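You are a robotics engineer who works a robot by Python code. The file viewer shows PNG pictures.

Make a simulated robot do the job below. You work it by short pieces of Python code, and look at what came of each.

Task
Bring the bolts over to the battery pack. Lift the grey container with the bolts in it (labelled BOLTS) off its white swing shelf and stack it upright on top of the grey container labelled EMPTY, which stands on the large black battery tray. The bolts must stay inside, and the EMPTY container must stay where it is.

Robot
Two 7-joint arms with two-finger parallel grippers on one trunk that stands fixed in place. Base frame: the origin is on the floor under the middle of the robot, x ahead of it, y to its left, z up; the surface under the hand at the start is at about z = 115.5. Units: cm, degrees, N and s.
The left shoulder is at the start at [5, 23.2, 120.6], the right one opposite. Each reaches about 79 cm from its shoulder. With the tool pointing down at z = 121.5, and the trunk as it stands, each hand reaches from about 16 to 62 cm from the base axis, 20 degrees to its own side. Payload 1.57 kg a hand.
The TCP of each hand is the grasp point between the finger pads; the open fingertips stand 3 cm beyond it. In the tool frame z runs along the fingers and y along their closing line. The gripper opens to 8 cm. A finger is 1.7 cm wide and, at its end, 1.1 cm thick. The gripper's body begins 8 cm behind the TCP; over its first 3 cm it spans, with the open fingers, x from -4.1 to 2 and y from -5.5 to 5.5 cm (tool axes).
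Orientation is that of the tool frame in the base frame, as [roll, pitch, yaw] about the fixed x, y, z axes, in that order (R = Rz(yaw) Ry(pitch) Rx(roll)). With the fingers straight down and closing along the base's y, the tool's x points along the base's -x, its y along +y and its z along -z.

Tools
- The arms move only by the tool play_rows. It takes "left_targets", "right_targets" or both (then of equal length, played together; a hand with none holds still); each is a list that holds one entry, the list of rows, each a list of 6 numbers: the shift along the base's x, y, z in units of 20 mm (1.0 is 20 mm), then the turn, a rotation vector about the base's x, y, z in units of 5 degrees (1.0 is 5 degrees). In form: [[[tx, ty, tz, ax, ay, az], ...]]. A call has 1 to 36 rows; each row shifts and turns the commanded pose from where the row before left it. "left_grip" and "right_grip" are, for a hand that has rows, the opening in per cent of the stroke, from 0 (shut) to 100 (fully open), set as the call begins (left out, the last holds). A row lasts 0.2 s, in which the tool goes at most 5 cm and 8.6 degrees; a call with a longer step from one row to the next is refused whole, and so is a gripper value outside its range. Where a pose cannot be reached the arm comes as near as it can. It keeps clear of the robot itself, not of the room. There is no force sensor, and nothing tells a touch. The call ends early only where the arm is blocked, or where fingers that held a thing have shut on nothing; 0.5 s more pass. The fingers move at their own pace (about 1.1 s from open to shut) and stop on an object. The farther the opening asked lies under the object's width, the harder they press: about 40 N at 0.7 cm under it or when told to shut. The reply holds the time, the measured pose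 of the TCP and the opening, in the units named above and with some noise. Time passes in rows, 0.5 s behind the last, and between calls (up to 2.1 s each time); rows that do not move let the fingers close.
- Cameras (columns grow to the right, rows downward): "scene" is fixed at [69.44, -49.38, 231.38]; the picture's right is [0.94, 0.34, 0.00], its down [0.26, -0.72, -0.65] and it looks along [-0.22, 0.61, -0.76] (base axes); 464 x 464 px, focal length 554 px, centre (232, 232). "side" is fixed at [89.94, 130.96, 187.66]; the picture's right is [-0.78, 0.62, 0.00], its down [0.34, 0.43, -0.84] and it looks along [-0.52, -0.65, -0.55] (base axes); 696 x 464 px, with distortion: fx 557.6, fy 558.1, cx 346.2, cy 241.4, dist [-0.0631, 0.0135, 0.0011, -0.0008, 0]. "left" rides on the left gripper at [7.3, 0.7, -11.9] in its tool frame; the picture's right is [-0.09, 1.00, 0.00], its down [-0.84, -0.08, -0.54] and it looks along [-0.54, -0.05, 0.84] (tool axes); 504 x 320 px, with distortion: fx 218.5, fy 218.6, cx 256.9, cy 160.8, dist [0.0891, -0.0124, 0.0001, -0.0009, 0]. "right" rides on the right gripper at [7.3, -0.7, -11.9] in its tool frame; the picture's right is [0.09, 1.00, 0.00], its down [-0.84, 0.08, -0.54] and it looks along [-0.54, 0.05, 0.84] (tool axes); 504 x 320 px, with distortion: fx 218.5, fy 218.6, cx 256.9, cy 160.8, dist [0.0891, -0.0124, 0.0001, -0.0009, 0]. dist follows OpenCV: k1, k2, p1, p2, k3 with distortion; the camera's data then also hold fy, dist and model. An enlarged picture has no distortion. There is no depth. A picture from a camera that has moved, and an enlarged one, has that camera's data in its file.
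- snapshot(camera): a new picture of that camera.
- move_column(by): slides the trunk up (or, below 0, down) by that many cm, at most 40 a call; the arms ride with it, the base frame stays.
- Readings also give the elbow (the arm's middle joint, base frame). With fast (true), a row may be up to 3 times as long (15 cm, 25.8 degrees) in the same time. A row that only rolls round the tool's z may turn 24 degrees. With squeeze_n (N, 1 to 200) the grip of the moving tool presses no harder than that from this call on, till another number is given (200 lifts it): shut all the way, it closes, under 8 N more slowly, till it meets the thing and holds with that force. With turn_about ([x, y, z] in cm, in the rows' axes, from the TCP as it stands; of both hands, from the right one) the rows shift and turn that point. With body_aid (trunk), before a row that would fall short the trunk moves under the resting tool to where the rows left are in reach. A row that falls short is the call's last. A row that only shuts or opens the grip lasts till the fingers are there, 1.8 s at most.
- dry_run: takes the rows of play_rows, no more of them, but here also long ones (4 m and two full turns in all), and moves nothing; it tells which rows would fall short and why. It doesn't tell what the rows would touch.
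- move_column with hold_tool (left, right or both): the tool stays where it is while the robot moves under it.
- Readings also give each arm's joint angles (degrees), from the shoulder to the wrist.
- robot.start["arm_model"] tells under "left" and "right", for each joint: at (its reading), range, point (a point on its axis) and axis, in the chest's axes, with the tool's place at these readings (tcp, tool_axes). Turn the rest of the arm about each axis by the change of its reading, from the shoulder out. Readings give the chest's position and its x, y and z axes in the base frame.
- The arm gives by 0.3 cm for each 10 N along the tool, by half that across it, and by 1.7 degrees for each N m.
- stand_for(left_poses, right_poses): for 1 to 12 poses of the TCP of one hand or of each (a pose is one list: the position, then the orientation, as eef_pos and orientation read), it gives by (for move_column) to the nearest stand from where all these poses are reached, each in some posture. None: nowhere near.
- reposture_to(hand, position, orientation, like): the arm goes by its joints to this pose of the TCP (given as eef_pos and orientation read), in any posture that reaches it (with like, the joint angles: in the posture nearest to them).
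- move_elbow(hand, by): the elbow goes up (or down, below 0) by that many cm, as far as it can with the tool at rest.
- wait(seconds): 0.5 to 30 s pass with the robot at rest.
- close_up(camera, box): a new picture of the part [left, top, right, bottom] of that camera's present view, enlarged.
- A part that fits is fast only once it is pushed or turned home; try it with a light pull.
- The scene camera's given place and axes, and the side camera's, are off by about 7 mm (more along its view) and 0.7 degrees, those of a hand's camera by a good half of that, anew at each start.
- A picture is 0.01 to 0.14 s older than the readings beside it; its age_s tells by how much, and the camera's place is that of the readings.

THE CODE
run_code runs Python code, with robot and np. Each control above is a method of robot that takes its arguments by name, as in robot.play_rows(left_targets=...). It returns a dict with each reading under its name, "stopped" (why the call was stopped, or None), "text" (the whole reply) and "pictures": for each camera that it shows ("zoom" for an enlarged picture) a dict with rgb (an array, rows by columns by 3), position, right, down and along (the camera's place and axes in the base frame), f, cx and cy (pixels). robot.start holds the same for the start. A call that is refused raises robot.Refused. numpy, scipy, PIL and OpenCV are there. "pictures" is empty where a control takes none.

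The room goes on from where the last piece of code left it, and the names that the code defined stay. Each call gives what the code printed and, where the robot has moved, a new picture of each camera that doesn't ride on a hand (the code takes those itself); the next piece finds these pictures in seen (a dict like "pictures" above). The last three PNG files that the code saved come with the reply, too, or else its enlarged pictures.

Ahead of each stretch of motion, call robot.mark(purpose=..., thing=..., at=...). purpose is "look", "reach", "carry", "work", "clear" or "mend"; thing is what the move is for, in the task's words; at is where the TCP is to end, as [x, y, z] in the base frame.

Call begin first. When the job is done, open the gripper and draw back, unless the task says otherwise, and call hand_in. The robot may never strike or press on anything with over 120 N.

Request:
begin()

```text
The code runs in /workdir/runs/start0.
t: 0.0
left_eef_pos: [23.78, 25.49, 135.61]
left_orientation: [179.9, 0.1, -179.9]
left_grip_width: 8.01
left_joint angles: [5.4, 138.5, 43.5, 98.9, -26.8, 113.5, -138.0]
left_elbow: [4.39, 41.72, 143.37]
right_eef_pos: [28.4, 1.77, 135.63]
right_orientation: [179.9, 0.0, 180.0]
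right_grip_width: 7.99
right_joint angles: [139.2, 3.5, -77.9, 70.3, -44.1, 115.2, -96.9]
right_elbow: [23.7, -22.75, 143.23]
trunk travel left (down, up): [-37.4, 6.9]
chest position: [0.08, -0.06, 120.62]
chest axes: [[1.0, 0.0, 0.0], [0.0, 1.0, 0.0], [0.0, 0.0, 1.0]]
at 0 s; pictures: scene, side
```

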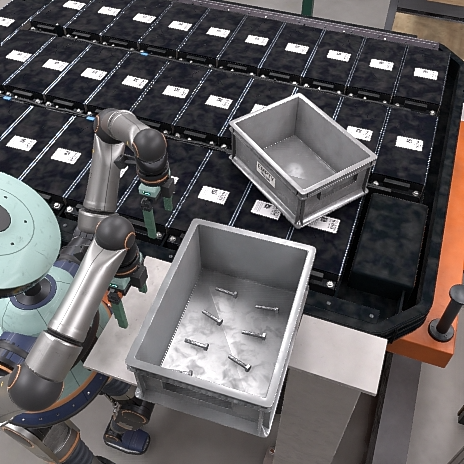

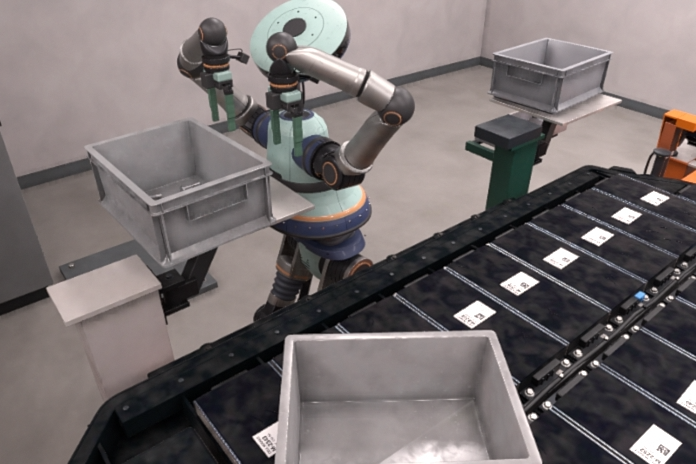

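```python
import json
print(robot.start.keys())
print(robot.start['text'])
print(robot.start['arm_model'])
for k,v in robot.start['pictures'].items():
    print(k,{a:b for a,b in v.items() if a!='rgb'})
from PIL import Image
r1=robot.close_up(camera='scene',box=[110,200,350,440])
r2=robot.close_up(camera='scene',box=[215,75,395,255])
r3=robot.close_up(camera='side',box=[70,90,330,290])
for r in (r1,r2,r3):
    for k,v in r['pictures'].items():
        print(k,v['rgb'].shape,{a:b for a,b in v.items() if a!='rgb'})
```

```text
dict_keys(['stopped', 'text', 't', 'left_eef_pos', 'left_orientation', 'left_grip_width', 'left_joint angles', 'left_elbow', 'right_eef_pos', 'right_orientation', 'right_grip_width', 'right_joint angles', 'right_elbow', 'trunk travel left (down, up)', 'chest position', 'chest axes', 'pictures', 'arm_model'])
t: 0.0
left_eef_pos: [23.78, 25.49, 135.61]
left_orientation: [179.9, 0.1, -179.9]
left_grip_width: 8.01
left_joint angles: [5.4, 138.5, 43.5, 98.9, -26.8, 113.5, -138.0]
left_elbow: [4.39, 41.72, 143.37]
right_eef_pos: [28.4, 1.77, 135.63]
right_orientation: [179.9, 0.0, 180.0]
right_grip_width: 7.99
right_joint angles: [139.2, 3.5, -77.9, 70.3, -44.1, 115.2, -96.9]
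right_elbow: [23.7, -22.75, 143.23]
trunk travel left (down, up): [-37.4, 6.9]
chest position: [0.08, -0.06, 120.62]
chest axes: [[1.0, 0.0, 0.0], [0.0, 1.0, 0.0], [0.0, 0.0, 1.0]]
{'left': {'at': [5.44, 138.55, 43.47, 98.95, -26.8, 113.51, -138.04], 'range': [[-66.0, 170.0], [-23.0, 147.0], [-147.0, 147.0], [2.0, 144.0], [-164.0, 164.0], [-115.0, 115.0], [-172.0, 172.0]], 'point': [[5.0, 16.77, 0.0], [5.0, 23.21, 0.0], [4.37, 29.06, 6.59], [4.26, 41.67, 23.02], [10.56, 37.24, 28.3], [23.78, 25.37, 36.05], [23.78, 25.37, 30.55]], 'axis': [[0.0, -1.0, 0.0], [0.9955, 0.0, 0.0948], [0.0711, -0.662, -0.7461], [0.7304, 0.544, -0.4131], [-0.6821, 0.6123, -0.3998], [0.6679, 0.7443, 0.0003], [-0.001, 0.0005, 1.0]], 'slides': [False, False, False, False, False, False, False], 'tcp': [23.8, 25.36, 15.05], 'tool_axes': [[-1.0, -0.001, -0.001], [-0.001, 1.0, -0.0005], [0.001, -0.0005, -1.0]]}, 'right': {'at': [139.19, 3.48, -77.94, 70.27, -44.09, 115.16, -96.86], 'range': [[-66.0, 170.0], [-23.0, 147.0], [-147.0, 147.0], [2.0, 144.0], [-164.0, 164.0], [-115.0, 115.0], [-172.0, 172.0]], 'point': [[5.0, -16.77, 0.0], [5.0, -23.21, 0.0], [10.76, -23.75, 6.67], [23.97, -23.05, 22.61], [26.27, -15.63, 27.8], [28.36, 1.78, 36.05], [28.36, 1.79, 30.55]], 'axis': [[0.0, -1.0, 0.0], [0.7569, 0.0, -0.6536], [0.6524, -0.0607, 0.7555], [-0.7484, -0.2086, 0.6295], [0.1079, 0.8983, 0.426], [-0.9929, 0.1193, 0.0], [0.0001, 0.0009, -1.0]], 'slides': [False, False, False, False, False, False, False], 'tcp': [28.36, 1.8, 15.05], 'tool_axes': [[-1.0, -0.0002, -0.0001], [-0.0002, 1.0, 0.0009], [0.0001, 0.0009, -1.0]]}}
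scene {'position': array([ 69.44, -49.38, 231.38]), 'right': array([0.9398, 0.3417, 0.    ]), 'down': array([ 0.2605, -0.7164, -0.6472]), 'along': array([-0.2212,  0.6083, -0.7623]), 'f': 553.8, 'cx': 232.0, 'cy': 232.0, 'age_s': 0.031}
right {'position': array([ 20.96,   1.28, 147.5 ]), 'right': array([-9.240e-02,  9.957e-01,  1.000e-04]), 'down': array([0.8361, 0.0776, 0.5431]), 'along': array([ 0.5407,  0.0502, -0.8397]), 'f': 218.5, 'cx': 256.9, 'cy': 160.8, 'fy': 218.6, 'dist': array([ 0.0891, -0.0124,  0.0001, -0.0009,  0.    ]), 'model': 'radial', 'age_s': 0.027}
left {'position': array([ 16.39,  26.06, 147.41]), 'right': array([ 8.960e-02,  9.959e-01, -7.000e-04]), 'down': array([ 0.8367, -0.0749,  0.5426]), 'along': array([ 0.5403, -0.0492, -0.84  ]), 'f': 218.5, 'cx': 256.9, 'cy': 160.8, 'fy': 218.6, 'dist': array([ 0.0891, -0.0124,  0.0001, -0.0009,  0.    ]), 'model': 'radial', 'age_s': 0.043}
side {'position': array([ 89.94, 130.96, 187.66]), 'right': array([-0.782 ,  0.6233,  0.    ]), 'down': array([ 0.3425,  0.4297, -0.8355]), 'along': array([-0.5208, -0.6534, -0.5495]), 'f': 557.6, 'cx': 346.2, 'cy': 241.4, 'fy': 558.1, 'dist': array([-0.0631,  0.0135,  0.0011, -0.0008,  0.    ]), 'model': 'radial', 'age_s': 0.025}
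zoom (464, 464, 3) {'position': array([ 69.44, -49.38, 231.38]), 'right': array([0.9398, 0.3417, 0.    ]), 'down': array([ 0.2605, -0.7164, -0.6472]), 'along': array([-0.2212,  0.6083, -0.7623]), 'f': 1070.7, 'cx': 235.9, 'cy': 61.9, 'age_s': 0.031}
zoom (464, 464, 3) {'position': array([ 69.44, -49.38, 231.38]), 'right': array([0.9398, 0.3417, 0.    ]), 'down': array([ 0.2605, -0.7164, -0.6472]), 'along': array([-0.2212,  0.6083, -0.7623]), 'f': 1427.6, 'cx': 43.8, 'cy': 404.7, 'age_s': 0.031}
zoom (460, 696, 3) {'position': array([ 89.94, 130.96, 187.66]), 'right': array([-0.782 ,  0.6233,  0.    ]), 'down': array([ 0.3425,  0.4297, -0.8355]), 'along': array([-0.5208, -0.6534, -0.5495]), 'f': 1259.1, 'cx': 684.0, 'cy': 348.7, 'age_s': 0.025}
at 0 s; pictures: 002_zoom.png, 003_zoom.png, 004_zoom.png
```

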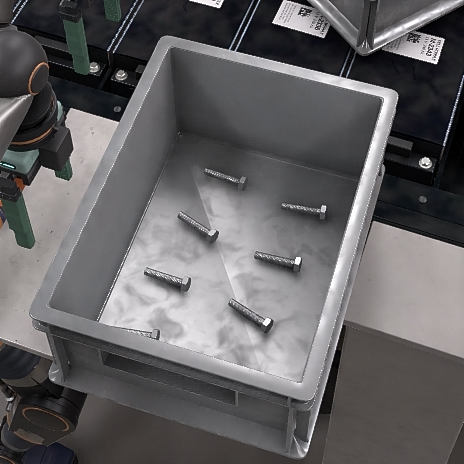

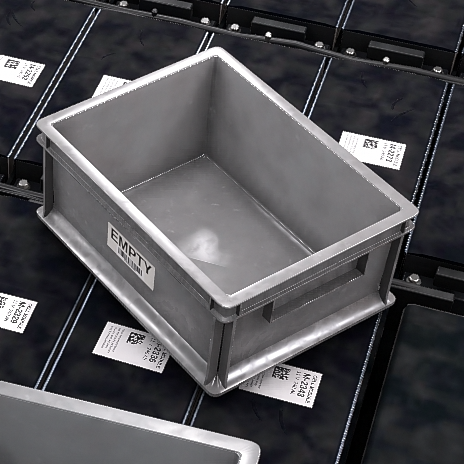

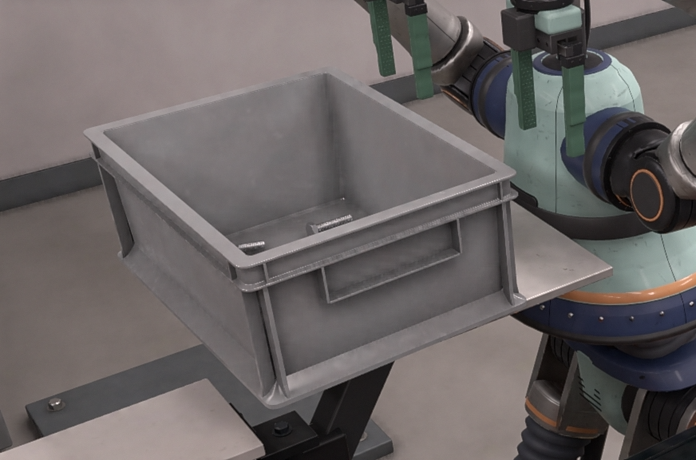

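```python
import cv2
def save(img,name,s=1):
    im=Image.fromarray(img)
    if s!=1: im=im.resize((int(im.width*s),int(im.height*s)),Image.LANCZOS)
    im.save(name)
P0=robot.start['pictures']
save(P0['left']['rgb'],'l.png',2);save(P0['right']['rgb'],'r.png',2);save(P0['scene']['rgb'],'s.png',2)
```

```text
at 0 s; pictures: l.png, r.png, s.png
```

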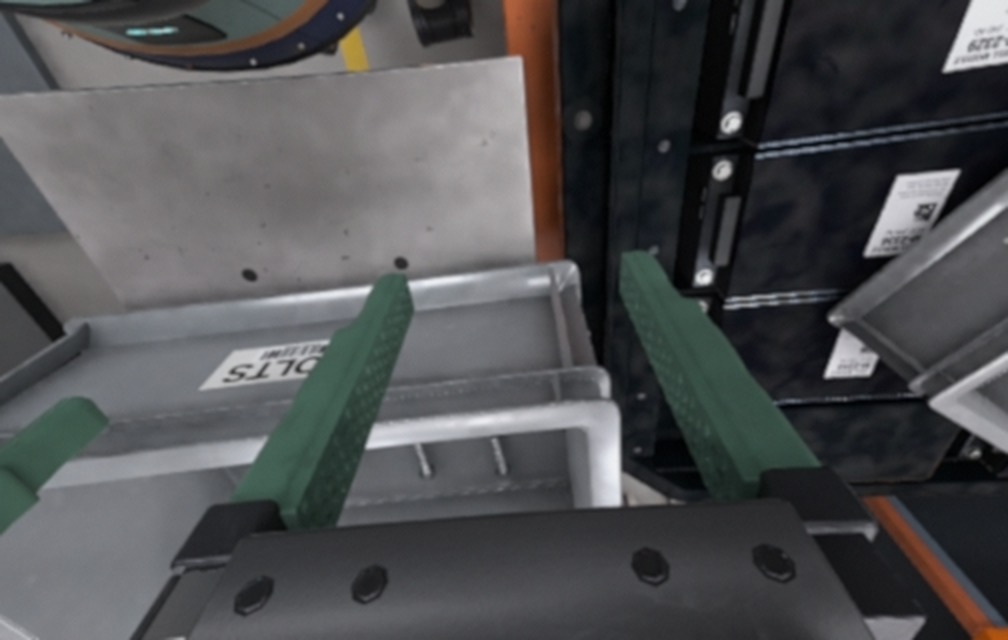

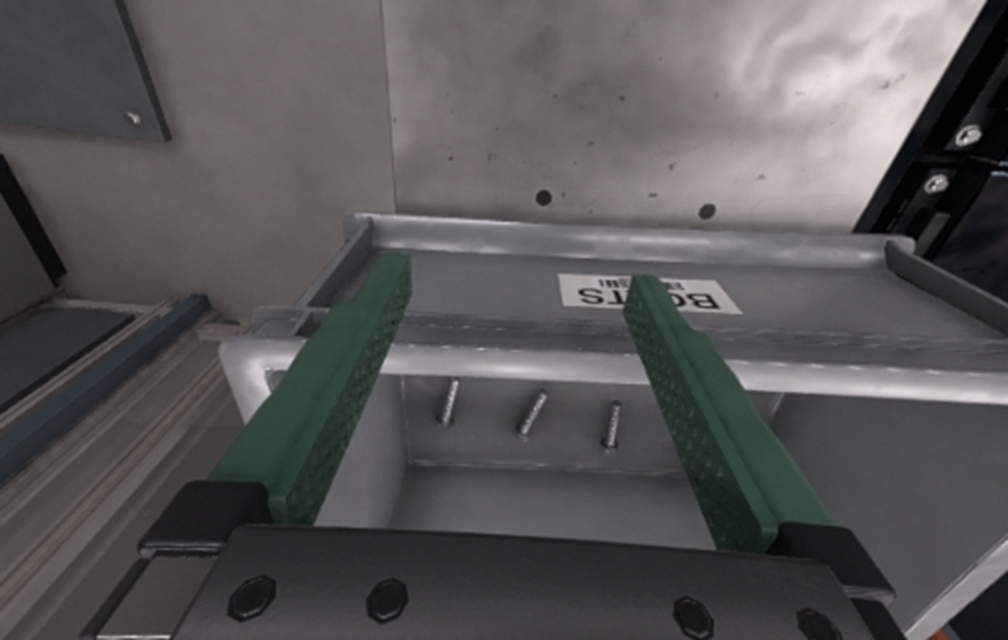

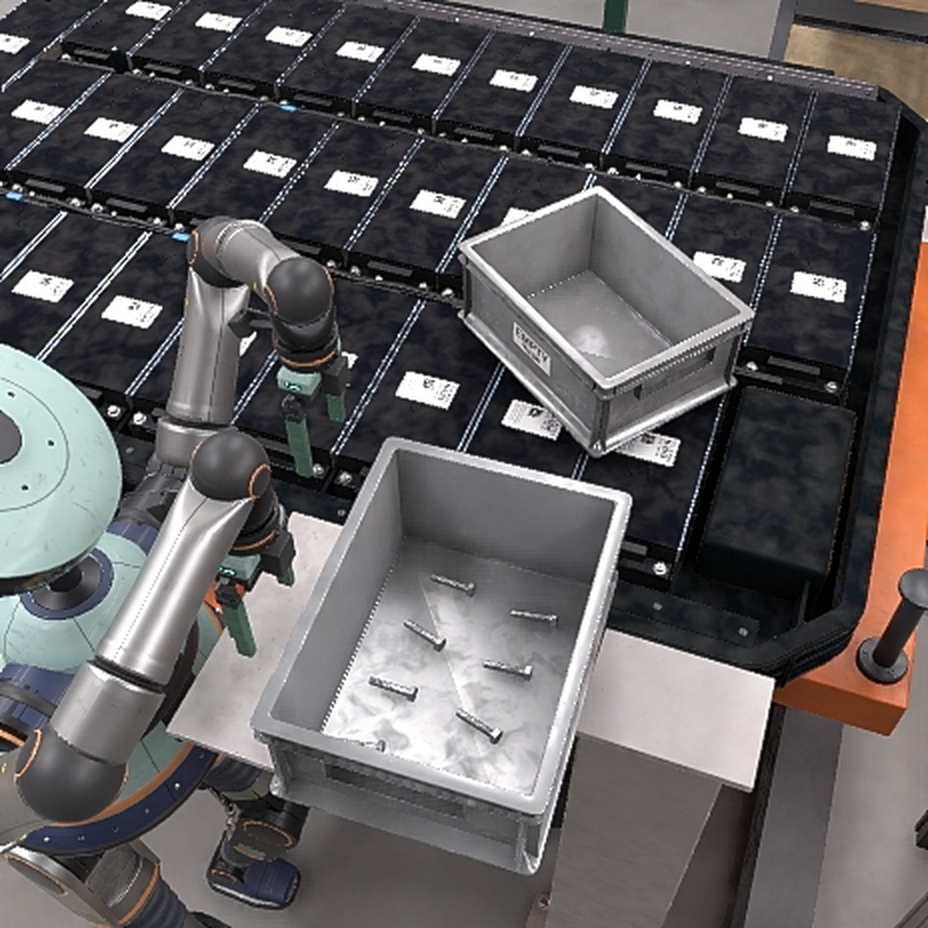

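```python
def ray(p,u,v):
    f=p['f'];fy=p.get('fy',f)
    if 'dist' in p:
        K=np.array([[f,0,p['cx']],[0,fy,p['cy']],[0,0,1]])
        x,y=cv2.undistortPoints(np.array([[[u,v]]],float),K,np.array(p['dist']))[0,0]
    else: x,y=(u-p['cx'])/f,(v-p['cy'])/fy
    d=np.array(p['along'])+x*np.array(p['right'])+y*np.array(p['down'])
    return np.array(p['position']),d/np.linalg.norm(d)
def proj(p,X):
    X=np.atleast_2d(X)-p['position']
    z=X@p['along'];x=X@p['right']/z;y=X@p['down']/z
    if 'dist' in p:
        k1,k2,p1,p2,k3=p['dist'];r2=x*x+y*y
        c=1+k1*r2+k2*r2**2+k3*r2**3
        x,y=x*c+2*p1*x*y+p2*(r2+2*x*x),y*c+p1*(r2+2*y*y)+2*p2*x*y
    return np.stack([p['cx']+p['f']*x,p['cy']+p.get('fy',p['f'])*y],1)
def tri(*rs):
    A=np.zeros((3,3));b=np.zeros(3)
    for o,d in rs:
        M=np.eye(3)-np.outer(d,d);A+=M;b+=M@o
    X=np.linalg.solve(A,b)
    return X,[round(float(np.linalg.norm(np.cross(X-o,d))),2) for o,d in rs]
def onz(r,z):
    o,d=r;return o+d*(z-o[2])/d[2]
Z1=r1['pictures']['zoom'];Z2=r2['pictures']['zoom'];Z3=r3['pictures']['zoom']
np.set_printoptions(precision=2,suppress=True)
for n,a,b in [('near-left',(163,35),(517,171)),('far-left',(399,91),(238,267)),('far-right',(311,401),(82,133)),('near-right',(28,316),(328,66))]:
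    print(n,*tri(ray(Z1,*a),ray(Z3,*b)))
r4=robot.close_up(camera='side',box=[260,290,560,464]);Z4=r4['pictures']['zoom']
r5=robot.close_up(camera='side',box=[470,20,650,140]);Z5=r5['pictures']['zoom']
r6=robot.close_up(camera='side',box=[130,165,310,285]);Z6=r6['pictures']['zoom']
```

```text
near-left [ 31.    30.1  133.03] [0.02, 0.02]
far-left [ 60.54  31.43 133.02] [0.05, 0.05]
far-right [ 62.04  -7.98 132.58] [0.03, 0.03]
near-right [ 32.77  -9.4  132.84] [0.1, 0.1]
at 0 s; pictures: 005_zoom.png, 006_zoom.png, 007_zoom.png
```

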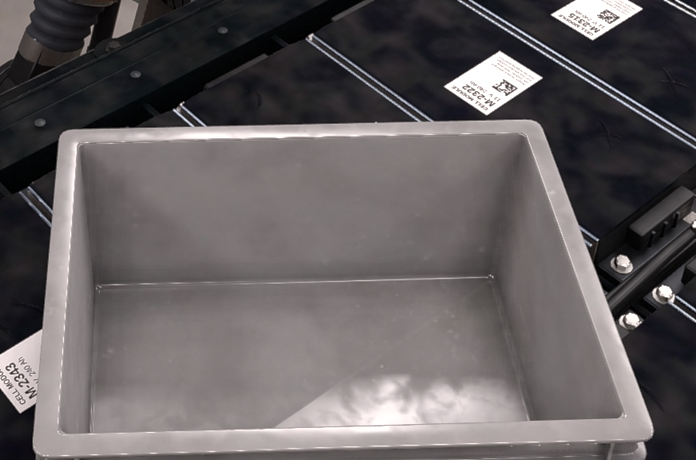

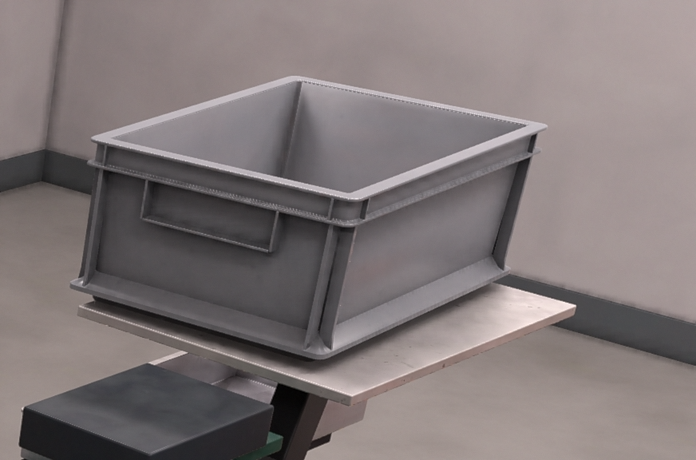

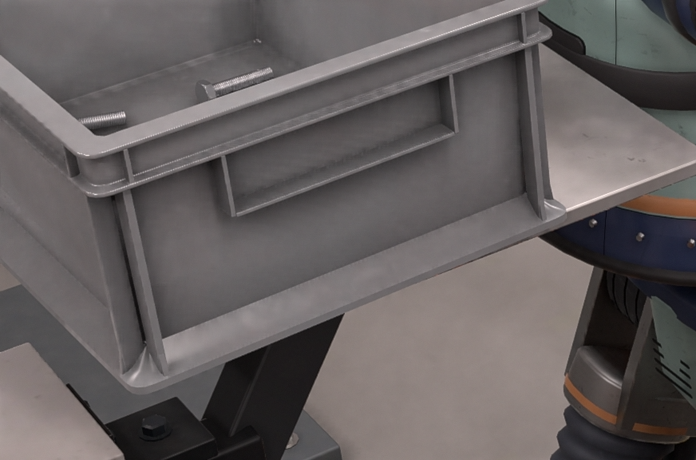

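```python
for n,a,b in [('bottom',(229,294),(78,143)),('left',(50,123),(527,133)),('top',(215,54),(623,418)),('right',(402,209),(59,433))]:
    print(n,*tri(ray(Z2,*a),ray(Z4,*b)))
for n,a,b in [('near-left',(170,46),(497,172)),('far-left',(384,97),(248,255)),('far-right',(301,384),(102,131)),('near-right',(47,305),(327,73))]:
    print(n,*tri(ray(Z1,*a),ray(Z3,*b)))
```

```text
bottom [ 50.14  65.53 115.78] [0.1, 0.1]
left [ 20.67  87.35 115.73] [0.16, 0.16]
top [ 36.71 108.41 115.81] [0.32, 0.32]
right [ 65.89  86.66 115.69] [0.08, 0.08]
near-left [ 32.5   28.79 132.92] [0.07, 0.07]
far-left [ 59.06  29.95 133.04] [0.0, 0.0]
far-right [ 60.46  -6.72 132.75] [0.15, 0.15]
near-right [ 33.87  -7.57 132.72] [0.0, 0.0]
at 0 s; pictures: none, as the robot has not moved
```

```python
def zoom(cam,box):
    return robot.close_up(camera=cam,box=[float(b) for b in box])['pictures']['zoom']
Za=zoom('side',[135,185,205,232])
Zb=zoom('side',[240,148,290,182])
Zc=zoom('side',[482,48,572,108])
for z in (Za,Zb,Zc): print(z['rgb'].shape,z['f'],z['cx'],z['cy'])
```

```text
(460, 696, 3) 5390.6 2062.7 551.0
(460, 696, 3) 7480.8 1440.3 1257.2
(460, 696, 3) 4089.9 -998.9 1445.8
at 0 s; pictures: 008_zoom.png, 009_zoom.png, 010_zoom.png
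```

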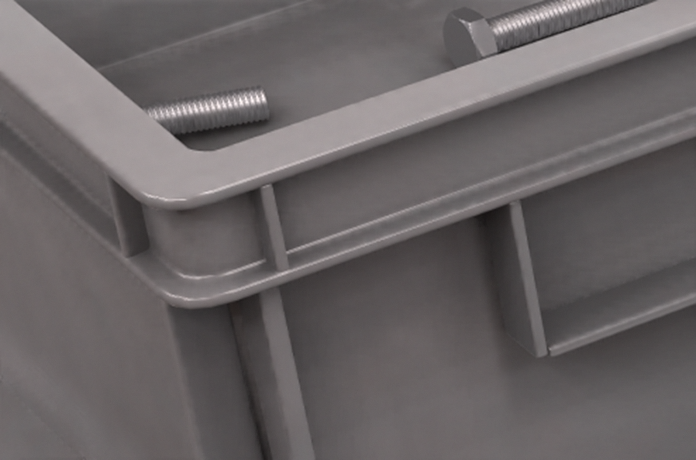

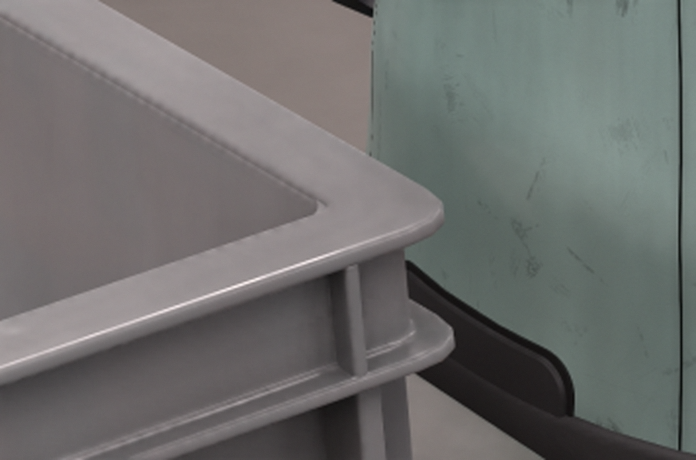

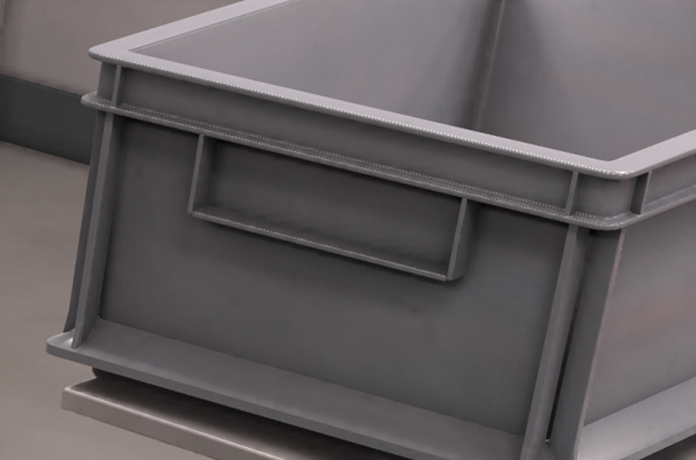

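```python
Zd=zoom('left',[215,120,375,255])
Ze=zoom('right',[90,95,250,215])
Zf=zoom('scene',[115,335,185,405])
for z in (Zd,Ze,Zf): print(z['rgb'].shape,z['f'],z['cx'],z['cy'])
```

```text
(319, 504, 3) 523.9 163.6 97.1
(319, 504, 3) 584.9 474.6 174.6
(464, 464, 3) 3670.8 775.5 -682.7
at 0 s; pictures: 011_zoom.png, 012_zoom.png, 013_zoom.png
```

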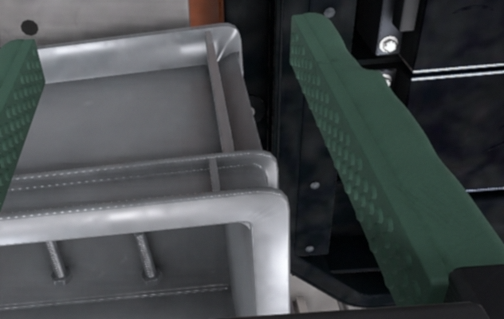

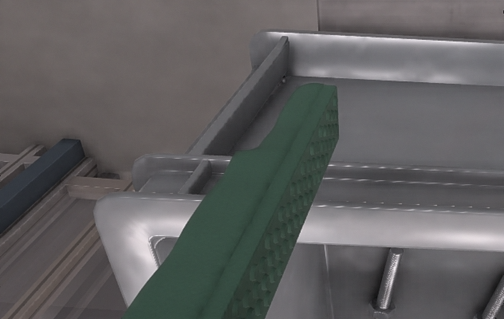

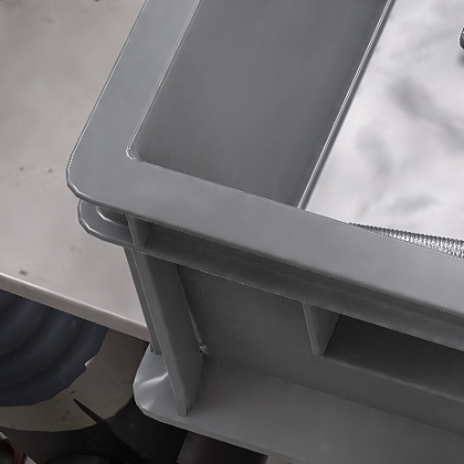

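```python
from scipy.spatial.transform import Rotation as Rot
def RPY(o): return Rot.from_euler('xyz',o,degrees=True).as_matrix()
def toRPY(R): return Rot.from_matrix(R).as_euler('xyz',degrees=True)
def draw(p,segs,s=2,col=(255,0,0),img=None):
    if img is None: img=cv2.resize(p['rgb'],None,fx=s,fy=s,interpolation=cv2.INTER_CUBIC)
    for a,b in segs:
        X=np.linspace(a,b,12)
        if ((X-p['position'])@p['along']).min()<1: continue
        uv=((proj(p,X))*s-0.5)
        if np.abs(uv).max()>1e5: continue
        cv2.polylines(img,[np.round(uv*16).astype(np.int32)],False,col,1,cv2.LINE_AA,4)
    return img
def loop(pts): return [(pts[i],pts[(i+1)%len(pts)]) for i in range(len(pts))]
def fingers(pos,R,w):
    S=[]
    for sg in(-1,1):
        pts=[np.array(pos)+R@np.array([x,sg*y,3]) for x,y in[(-.85,w/2),(.85,w/2),(.85,w/2+1.1),(-.85,w/2+1.1)]]
        S+=loop(pts)
        S+=[(p,p-R[:,2]*10) for p in pts[:2]]
    return S
st=robot.start
FS=fingers(st['left_eef_pos'],RPY(st['left_orientation']),8)+fingers(st['right_eef_pos'],RPY(st['right_orientation']),8)
Zg=zoom('scene',[120,175,190,245]);Zh=zoom('scene',[92,265,162,335]);Zi=zoom('side',[195,80,320,163])
save(draw(Zg,FS),'a.png');save(draw(Zh,FS),'b.png');save(draw(Zi,FS),'c.png')
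```

```text
at 0 s; pictures: a.png, b.png, c.png
```

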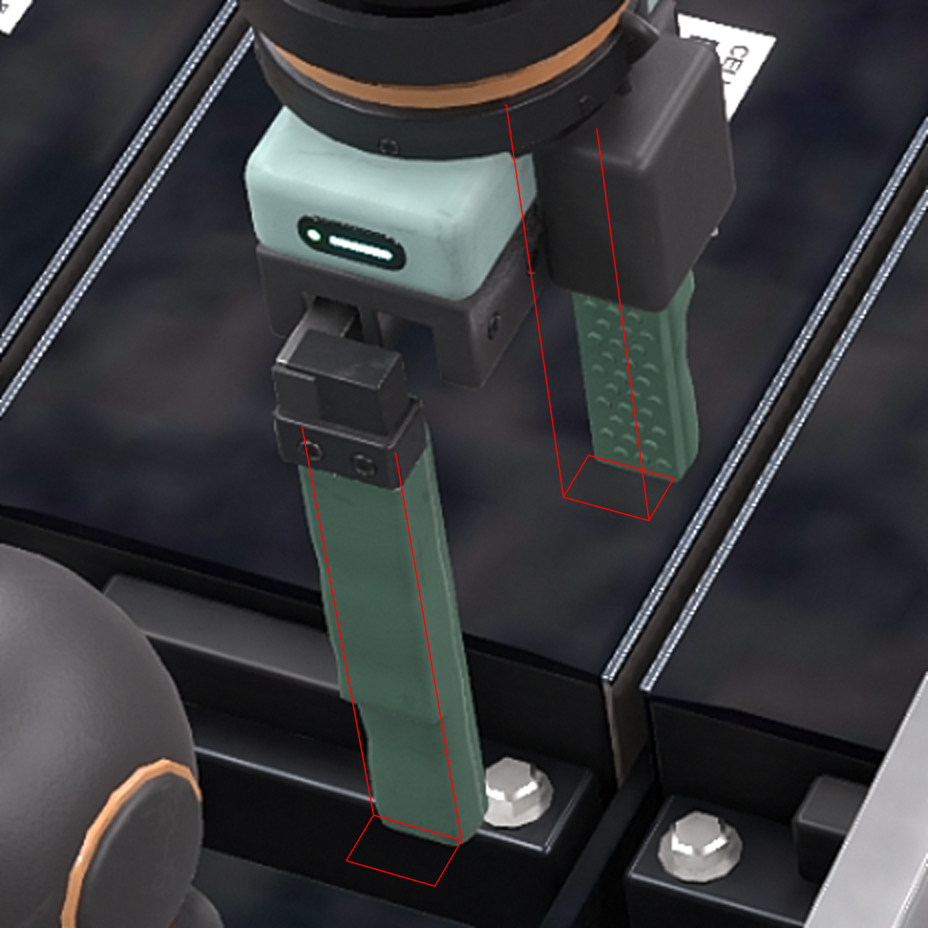

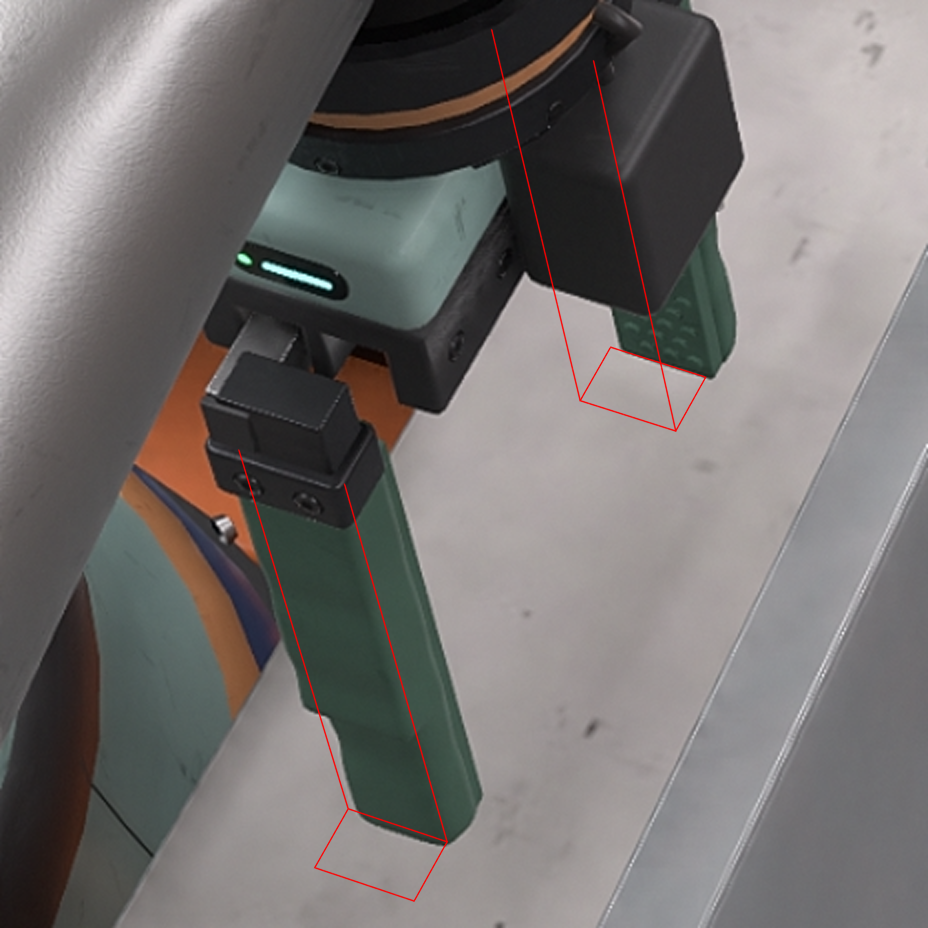

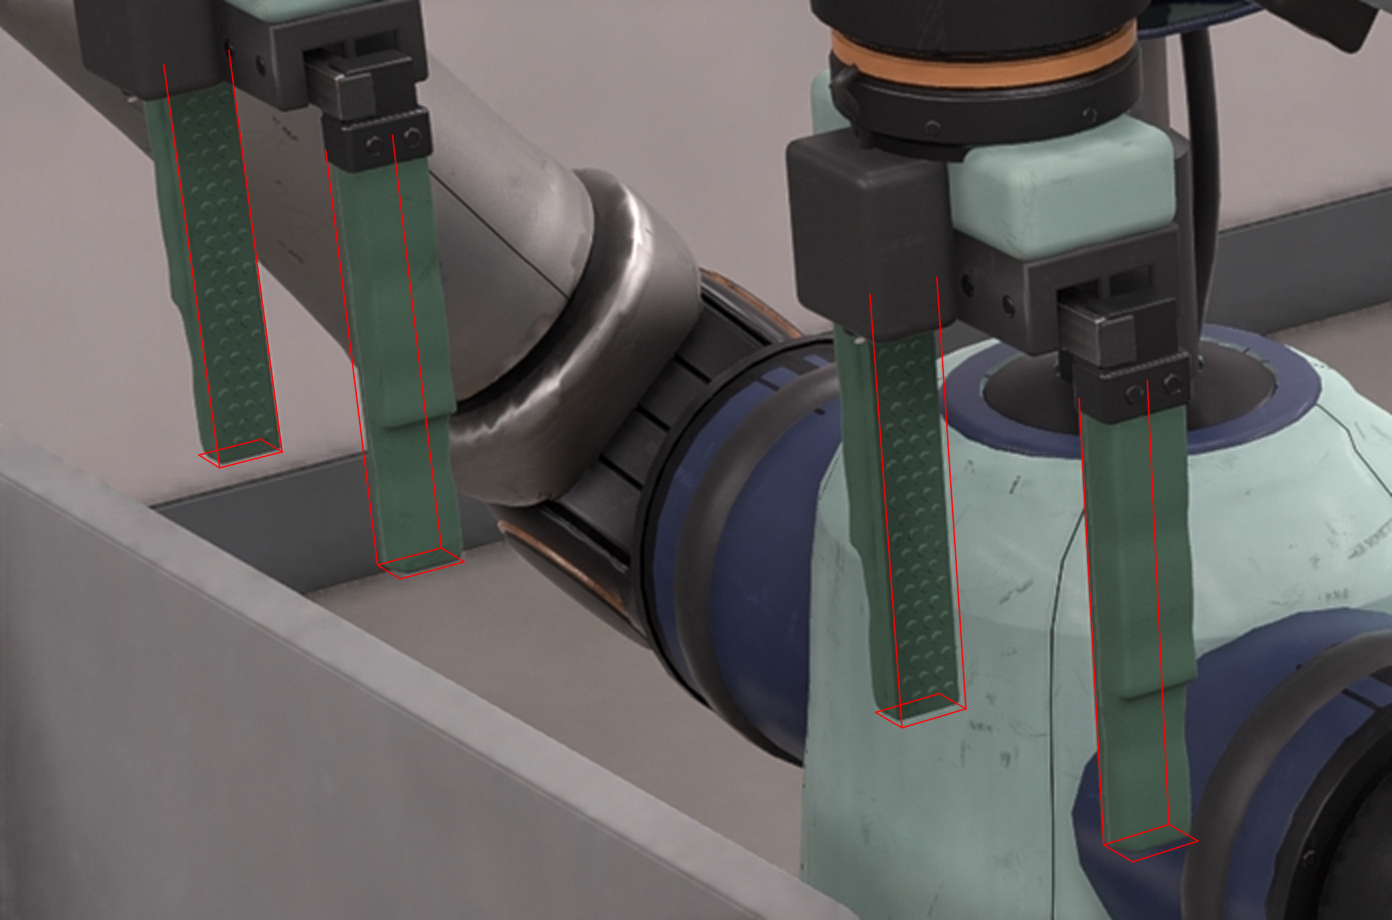

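```python
def Rz(a): return Rot.from_euler('z',a,degrees=True).as_matrix()
# container frame: origin rim-top centre, x short axis (away from robot), y long axis
B0=(np.array([46.5,11.1,132.85]),Rz(2.3));E0=(np.array([43.35,87.0,115.75]),Rz(53.3))
def W(T,p): return T[0]+np.asarray(p,float)@T[1].T
CS=[(-1,1),(1,1),(-1,-1),(1,-1)]
def zoom_at(cam,X,half,base=None):
    p=base or P0[cam];u,v=proj(p,X)[0];H,Wd=p['rgb'].shape[:2]
    hx=half*Wd/H
    u=np.clip(u,hx,Wd-hx);v=np.clip(v,half,H-half)
    return zoom(cam,[u-hx,v-half,u+hx,v+half])
CZ={}
for nm,T in(('B',B0),('E',E0)):
    for cam in('scene','side'):
        for c in CS:
            CZ[nm,cam,c]=zoom_at(cam,W(T,[13.3*c[0],18.3*c[1],0]),20 if cam=='scene' else 26)
def crop(z):
    im=z['rgb'];o=(im.shape[1]-460)//2
    q=dict(z);q['rgb']=im[:460,o:o+460].copy();q['cx']=z['cx']-o;return q
CZ={k:crop(v) for k,v in CZ.items()}
def grid(im):
    im=im.copy()
    for x in range(0,im.shape[1],50):
        for y in range(0,im.shape[0],50):
            cv2.circle(im,(x,y),1,(255,255,0) if (x%100 or y%100) else (255,0,0),-1)
    return im
for nm in 'BE':
    save(np.vstack([np.hstack([grid(CZ[nm,cam,c]['rgb']) for c in CS]) for cam in('scene','side')]),nm+'.png')
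```

```text
at 0 s; pictures: B.png, E.png
```

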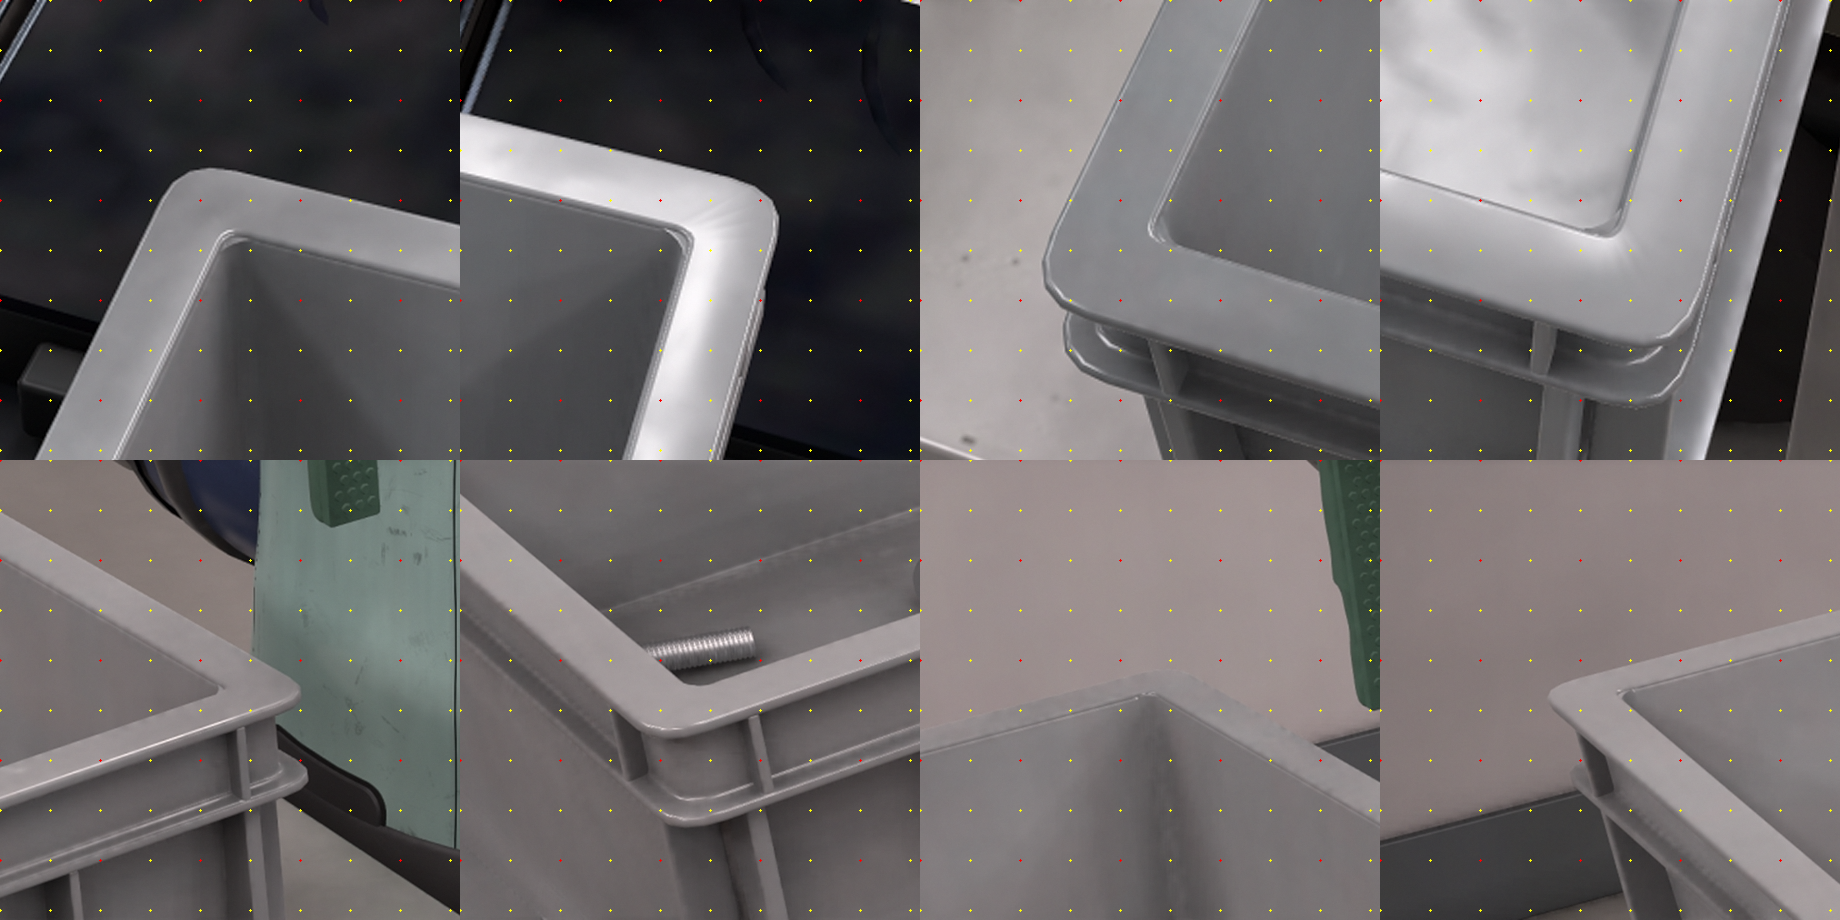

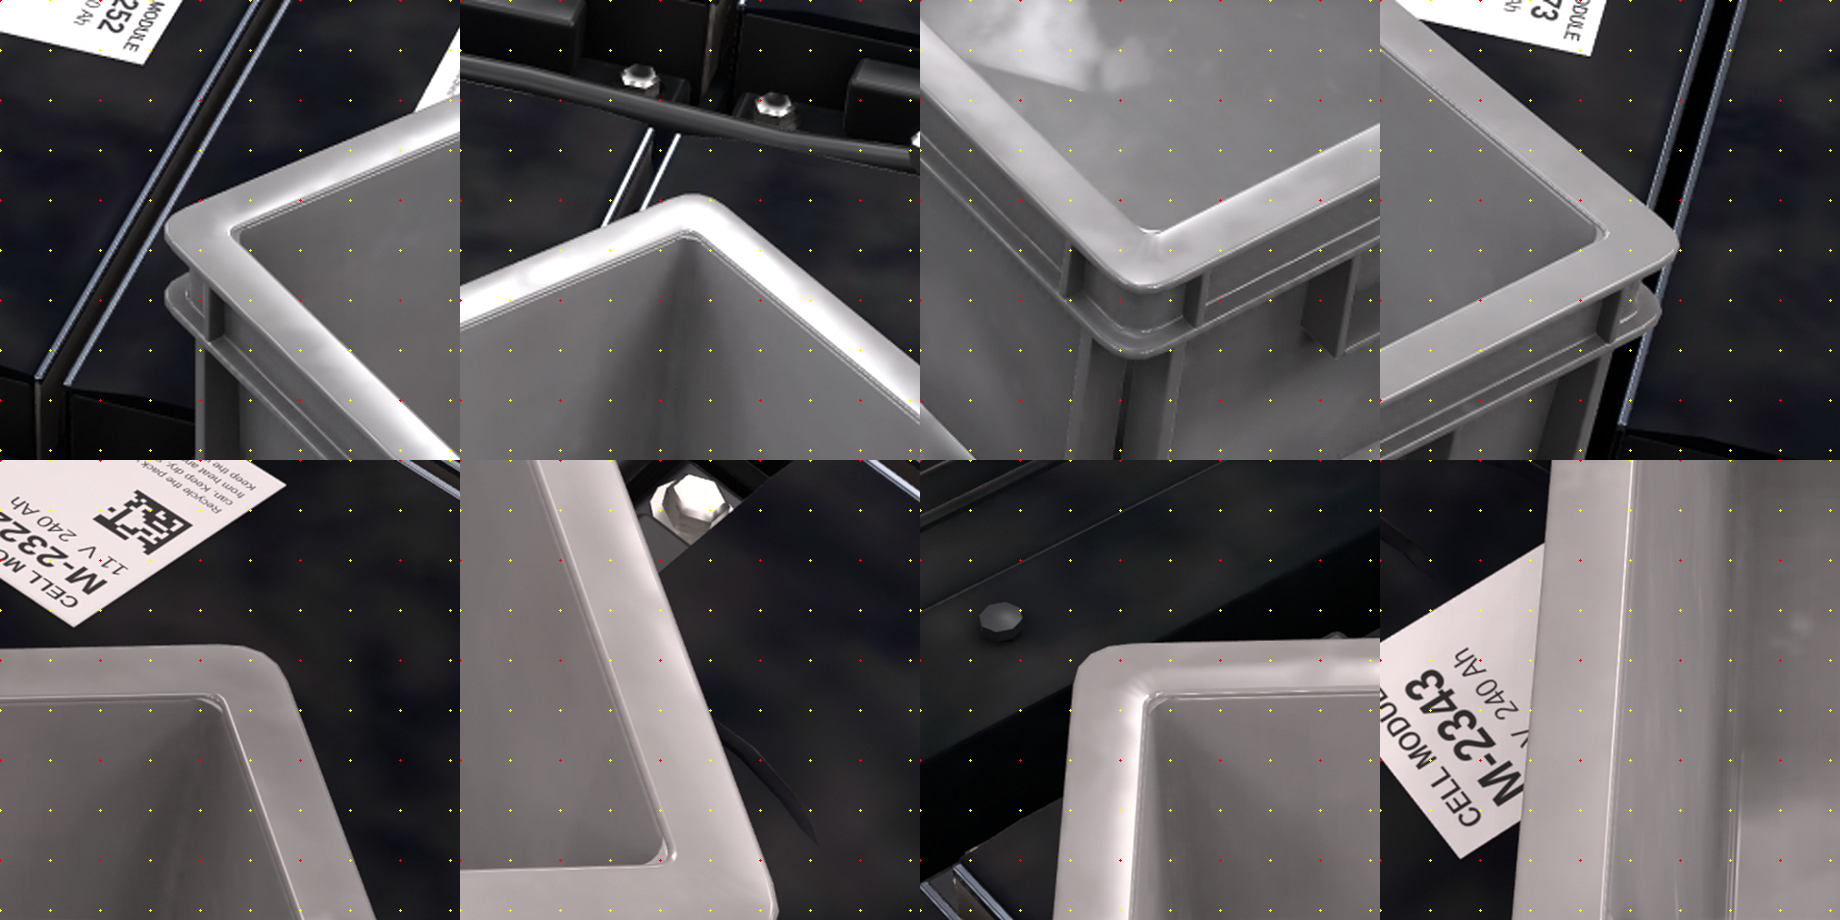

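```python
from scipy.optimize import least_squares
obs=[] # (cam, pic, uv, kind, key, sigma_cm)
picks={('B','scene'):[(225,227),(236,232),(226,237),(240,239)],('B','side'):[(227,229),(230,231),(234,230),(232,230)],
('E','scene'):[(225,230),(232,227),(229,239),(232,236)],('E','side'):[(223,232),(219,404),(224,236)]}
for (nm,cam),L in picks.items():
    for c,uv in zip(CS,L): obs.append((cam,CZ[nm,cam,c],uv,nm,c,0.05))
obs.append(('side',Z4,(58,434),'E',(1,-1),0.1))
obs.append(('left',Zd,(253,220),'B',(-1,1),0.1));obs.append(('right',Ze,(147,234),'B',(-1,-1),0.1))
Lp=np.array([23.78,25.45,132.62]);Rp=np.array([28.4,1.77,132.63])
for cam,z,uv,X in [('scene',Zg,(594,456),Lp+[-.85,4,0]),('scene',Zg,(680,481),Lp+[.85,4,0]),('scene',Zg,(488,806),Lp+[.85,-4,0]),
 ('scene',Zh,(620,349),Rp+[-.85,4,0]),('scene',Zh,(713,379),Rp+[.85,4,0]),('scene',Zh,(483,793),Rp+[.85,-4,0]),
 ('side',Zi,(898,722),Lp+[.85,-4,0]),('side',Zi,(962,704),Lp+[-.85,-4,0]),('side',Zi,(1102,840),Lp+[.85,4,0]),
 ('side',Zi,(219,464),Rp+[.85,-4,0]),('side',Zi,(281,449),Rp+[-.85,-4,0]),('side',Zi,(378,562),Rp+[.85,4,0])]:
    obs.append((cam,z,(uv[0]/2,uv[1]/2),'K',X,0.1))
h=lambda uv:(uv[0]/2,uv[1]/2)
obs+=[('left',P0['left'],h((249,274)),'F',0,.15),('right',P0['right'],h((543,198)),'F',0,.15),
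('left',P0['left'],h((401,263)),'F',1,.15),('right',P0['right'],h((707,211)),'F',1,.15),
('left',P0['left'],h((522,56)),'F',2,.15),('scene',P0['scene'],h((292,513)),'F',2,.2),('side',Z3,(612,268),'F',2,.15)]
cams=['scene','side','left','right']
def corr(p,c):
    A=np.stack([p['right'],p['down'],p['along']],1)
    q=dict(p);q['position']=p['position']+A@c[:3];A2=A@Rot.from_rotvec(c[3:],degrees=True).as_matrix()
    q['right'],q['down'],q['along']=A2.T;return q
def rres(p,uv,X):
    d=(X-p['position'])@p['along'];return (proj(p,X)[0]-uv)*d/p['f']
def res(x):
    C=x[:24].reshape(4,6);out=[]
    for cam,p,uv,k,key,s in obs:
        if k in 'BE':
            t=x[24:28] if k=='B' else x[28:32]
            X=t[:3]+Rz(t[3])@np.array([x[32]*key[0],x[33]*key[1],0])
        elif k=='K': X=key
        else: X=x[34+3*key:37+3*key]
        out+=list(rres(corr(p,C[cams.index(cam)]),uv,X)/s)
    for i in range(4): out+=list(C[i]/(np.array([.45,.45,.8,.45,.45,.45])*(1 if i<2 else .55)))
    return np.array(out)
x0=np.r_[np.zeros(24),46.5,11.1,132.85,2.3,43.35,87,115.75,53.3,13.3,18.3,30,5,115.5,30,17,115.5,17,27,115.5]
S=least_squares(res,x0);x=S.x
sd=np.sqrt(np.diag(np.linalg.inv(S.jac.T@S.jac)))
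print(S.cost*2,len(S.fun)-len(x));print(x[:24].reshape(4,6));print(x[24:34]);print(sd[24:34]);print(x[34:].reshape(3,3))
print(S.fun[:2*len(obs)].reshape(-1,2).T)
CC=dict(zip(cams,x[:24].reshape(4,6)))
TB=(x[24:27].copy(),Rz(x[27]));TE=(x[28:31].copy(),Rz(x[31]));yawB,yawE=x[27],x[31];ia,ib=x[32:34]
```

```text
29.515432425830806 55
[[-0.73  0.22 -0.33 -0.22  0.09 -0.12]
 [ 0.35  0.14  0.03  0.01 -0.14  0.03]
 [-0.06 -0.12 -0.38  0.1  -0.02 -0.01]
 [-0.18 -0.25 -0.28  0.09 -0.07  0.04]]
[ 46.25  10.36 132.46   2.38  43.02  86.64 114.9   53.32  13.42  18.43]
[0.06 0.06 0.05 0.12 0.15 0.19 0.1  0.12 0.04 0.05]
[[ 30.06   4.03 116.15]
 [ 30.01  15.9  116.26]
 [ 17.31  26.4  115.21]]
[[ 1.07  0.17 -0.21 -1.03  1.98 -0.31 -1.01 -0.51  0.79 -0.59 -0.25 -0.15
  -0.9  -0.06  0.61 -0.42 -0.09 -0.28 -0.09 -0.2   0.73 -0.69 -0.3   0.24
   0.47  0.5  -0.31  0.25  0.37 -0.15  0.02 -0.01  0.01 -0.   -0.05  0.69
  -0.22]
 [-0.22 -0.47 -0.1   0.85 -0.39 -0.46 -0.05  1.12  0.09  0.88 -0.77 -0.72
   0.41  0.22 -0.72  0.35  0.08 -0.33  0.28  0.06 -1.24  0.93  0.98 -0.04
  -0.   -0.25 -0.13  0.1  -0.12 -0.06  0.07 -0.07  0.05 -0.05 -0.49  0.09
  -0.14]]
at 0 s; pictures: none, as the robot has not moved
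```

```python
def cp(cam,p): return corr(p,CC[cam])
def on_plane(r,T,ax,val):
    o=T[1].T@(r[0]-T[0]);d=T[1].T@r[1];return o+d*(val-o[ax])/d[ax]
za=cp('side',Za)
print('top outer edge (z=0)',on_plane(ray(za,400,128),TB,2,0))
for n,uv in [('top flange lower',(400,139)),('2nd flange top',(400,229)),('2nd flange lower',(400,240)),('handle low',(600,340))]:
    print(n,on_plane(ray(za,*uv),TB,1,20))
print('wall/2nd flange junction',on_plane(ray(za,400,214),TB,2,-2.2))
z6=cp('side',Z6)
for n,uv in [('bottom flange lower',(350,306)),('bottom flange top',(350,299))]:
    print(n,on_plane(ray(z6,*uv),TB,1,20))
z3=cp('side',Z3)
print('shelf',onz(ray(z3,612,268),115.5),onz(ray(cp('scene',P0['scene']),84,366),115.5))
def cmodel(T,full=True):
    S=[]
    rect=lambda a,b,z:loop([W(T,[sx*a,sy*b,z]) for sx,sy in[(-1,-1),(1,-1),(1,1),(-1,1)]])
    S+=rect(ia,ib,0)+rect(15,20,0)
    if full: S+=rect(15,20,-2.5)+rect(15,20,-15.8)+rect(13,18,-17)
    return S
save(draw(z3,cmodel(TB)),'a.png');save(draw(cp('scene',Z2),cmodel(TE)),'b.png')
Zj=zoom('side',[484,85,529,115])
save(Zj['rgb'],'c.png',1.5)
```

```text
top outer edge (z=0) [ 9.61 20.12  0.  ]
top flange lower [ 9.61 20.   -0.32]
2nd flange top [ 9.99 20.   -2.37]
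2nd flange lower [10.03 20.   -2.62]
handle low [ 5.99 20.   -6.72]
wall/2nd flange junction [ 9.81 19.7  -2.2 ]
bottom flange lower [  1.22  20.   -15.32]
bottom flange top [  1.15  20.   -14.84]
shelf [ 17.6   26.87 115.5 ] [ 17.76  -7.07 115.5 ]
at 0 s; pictures: a.png, b.png, c.png
```

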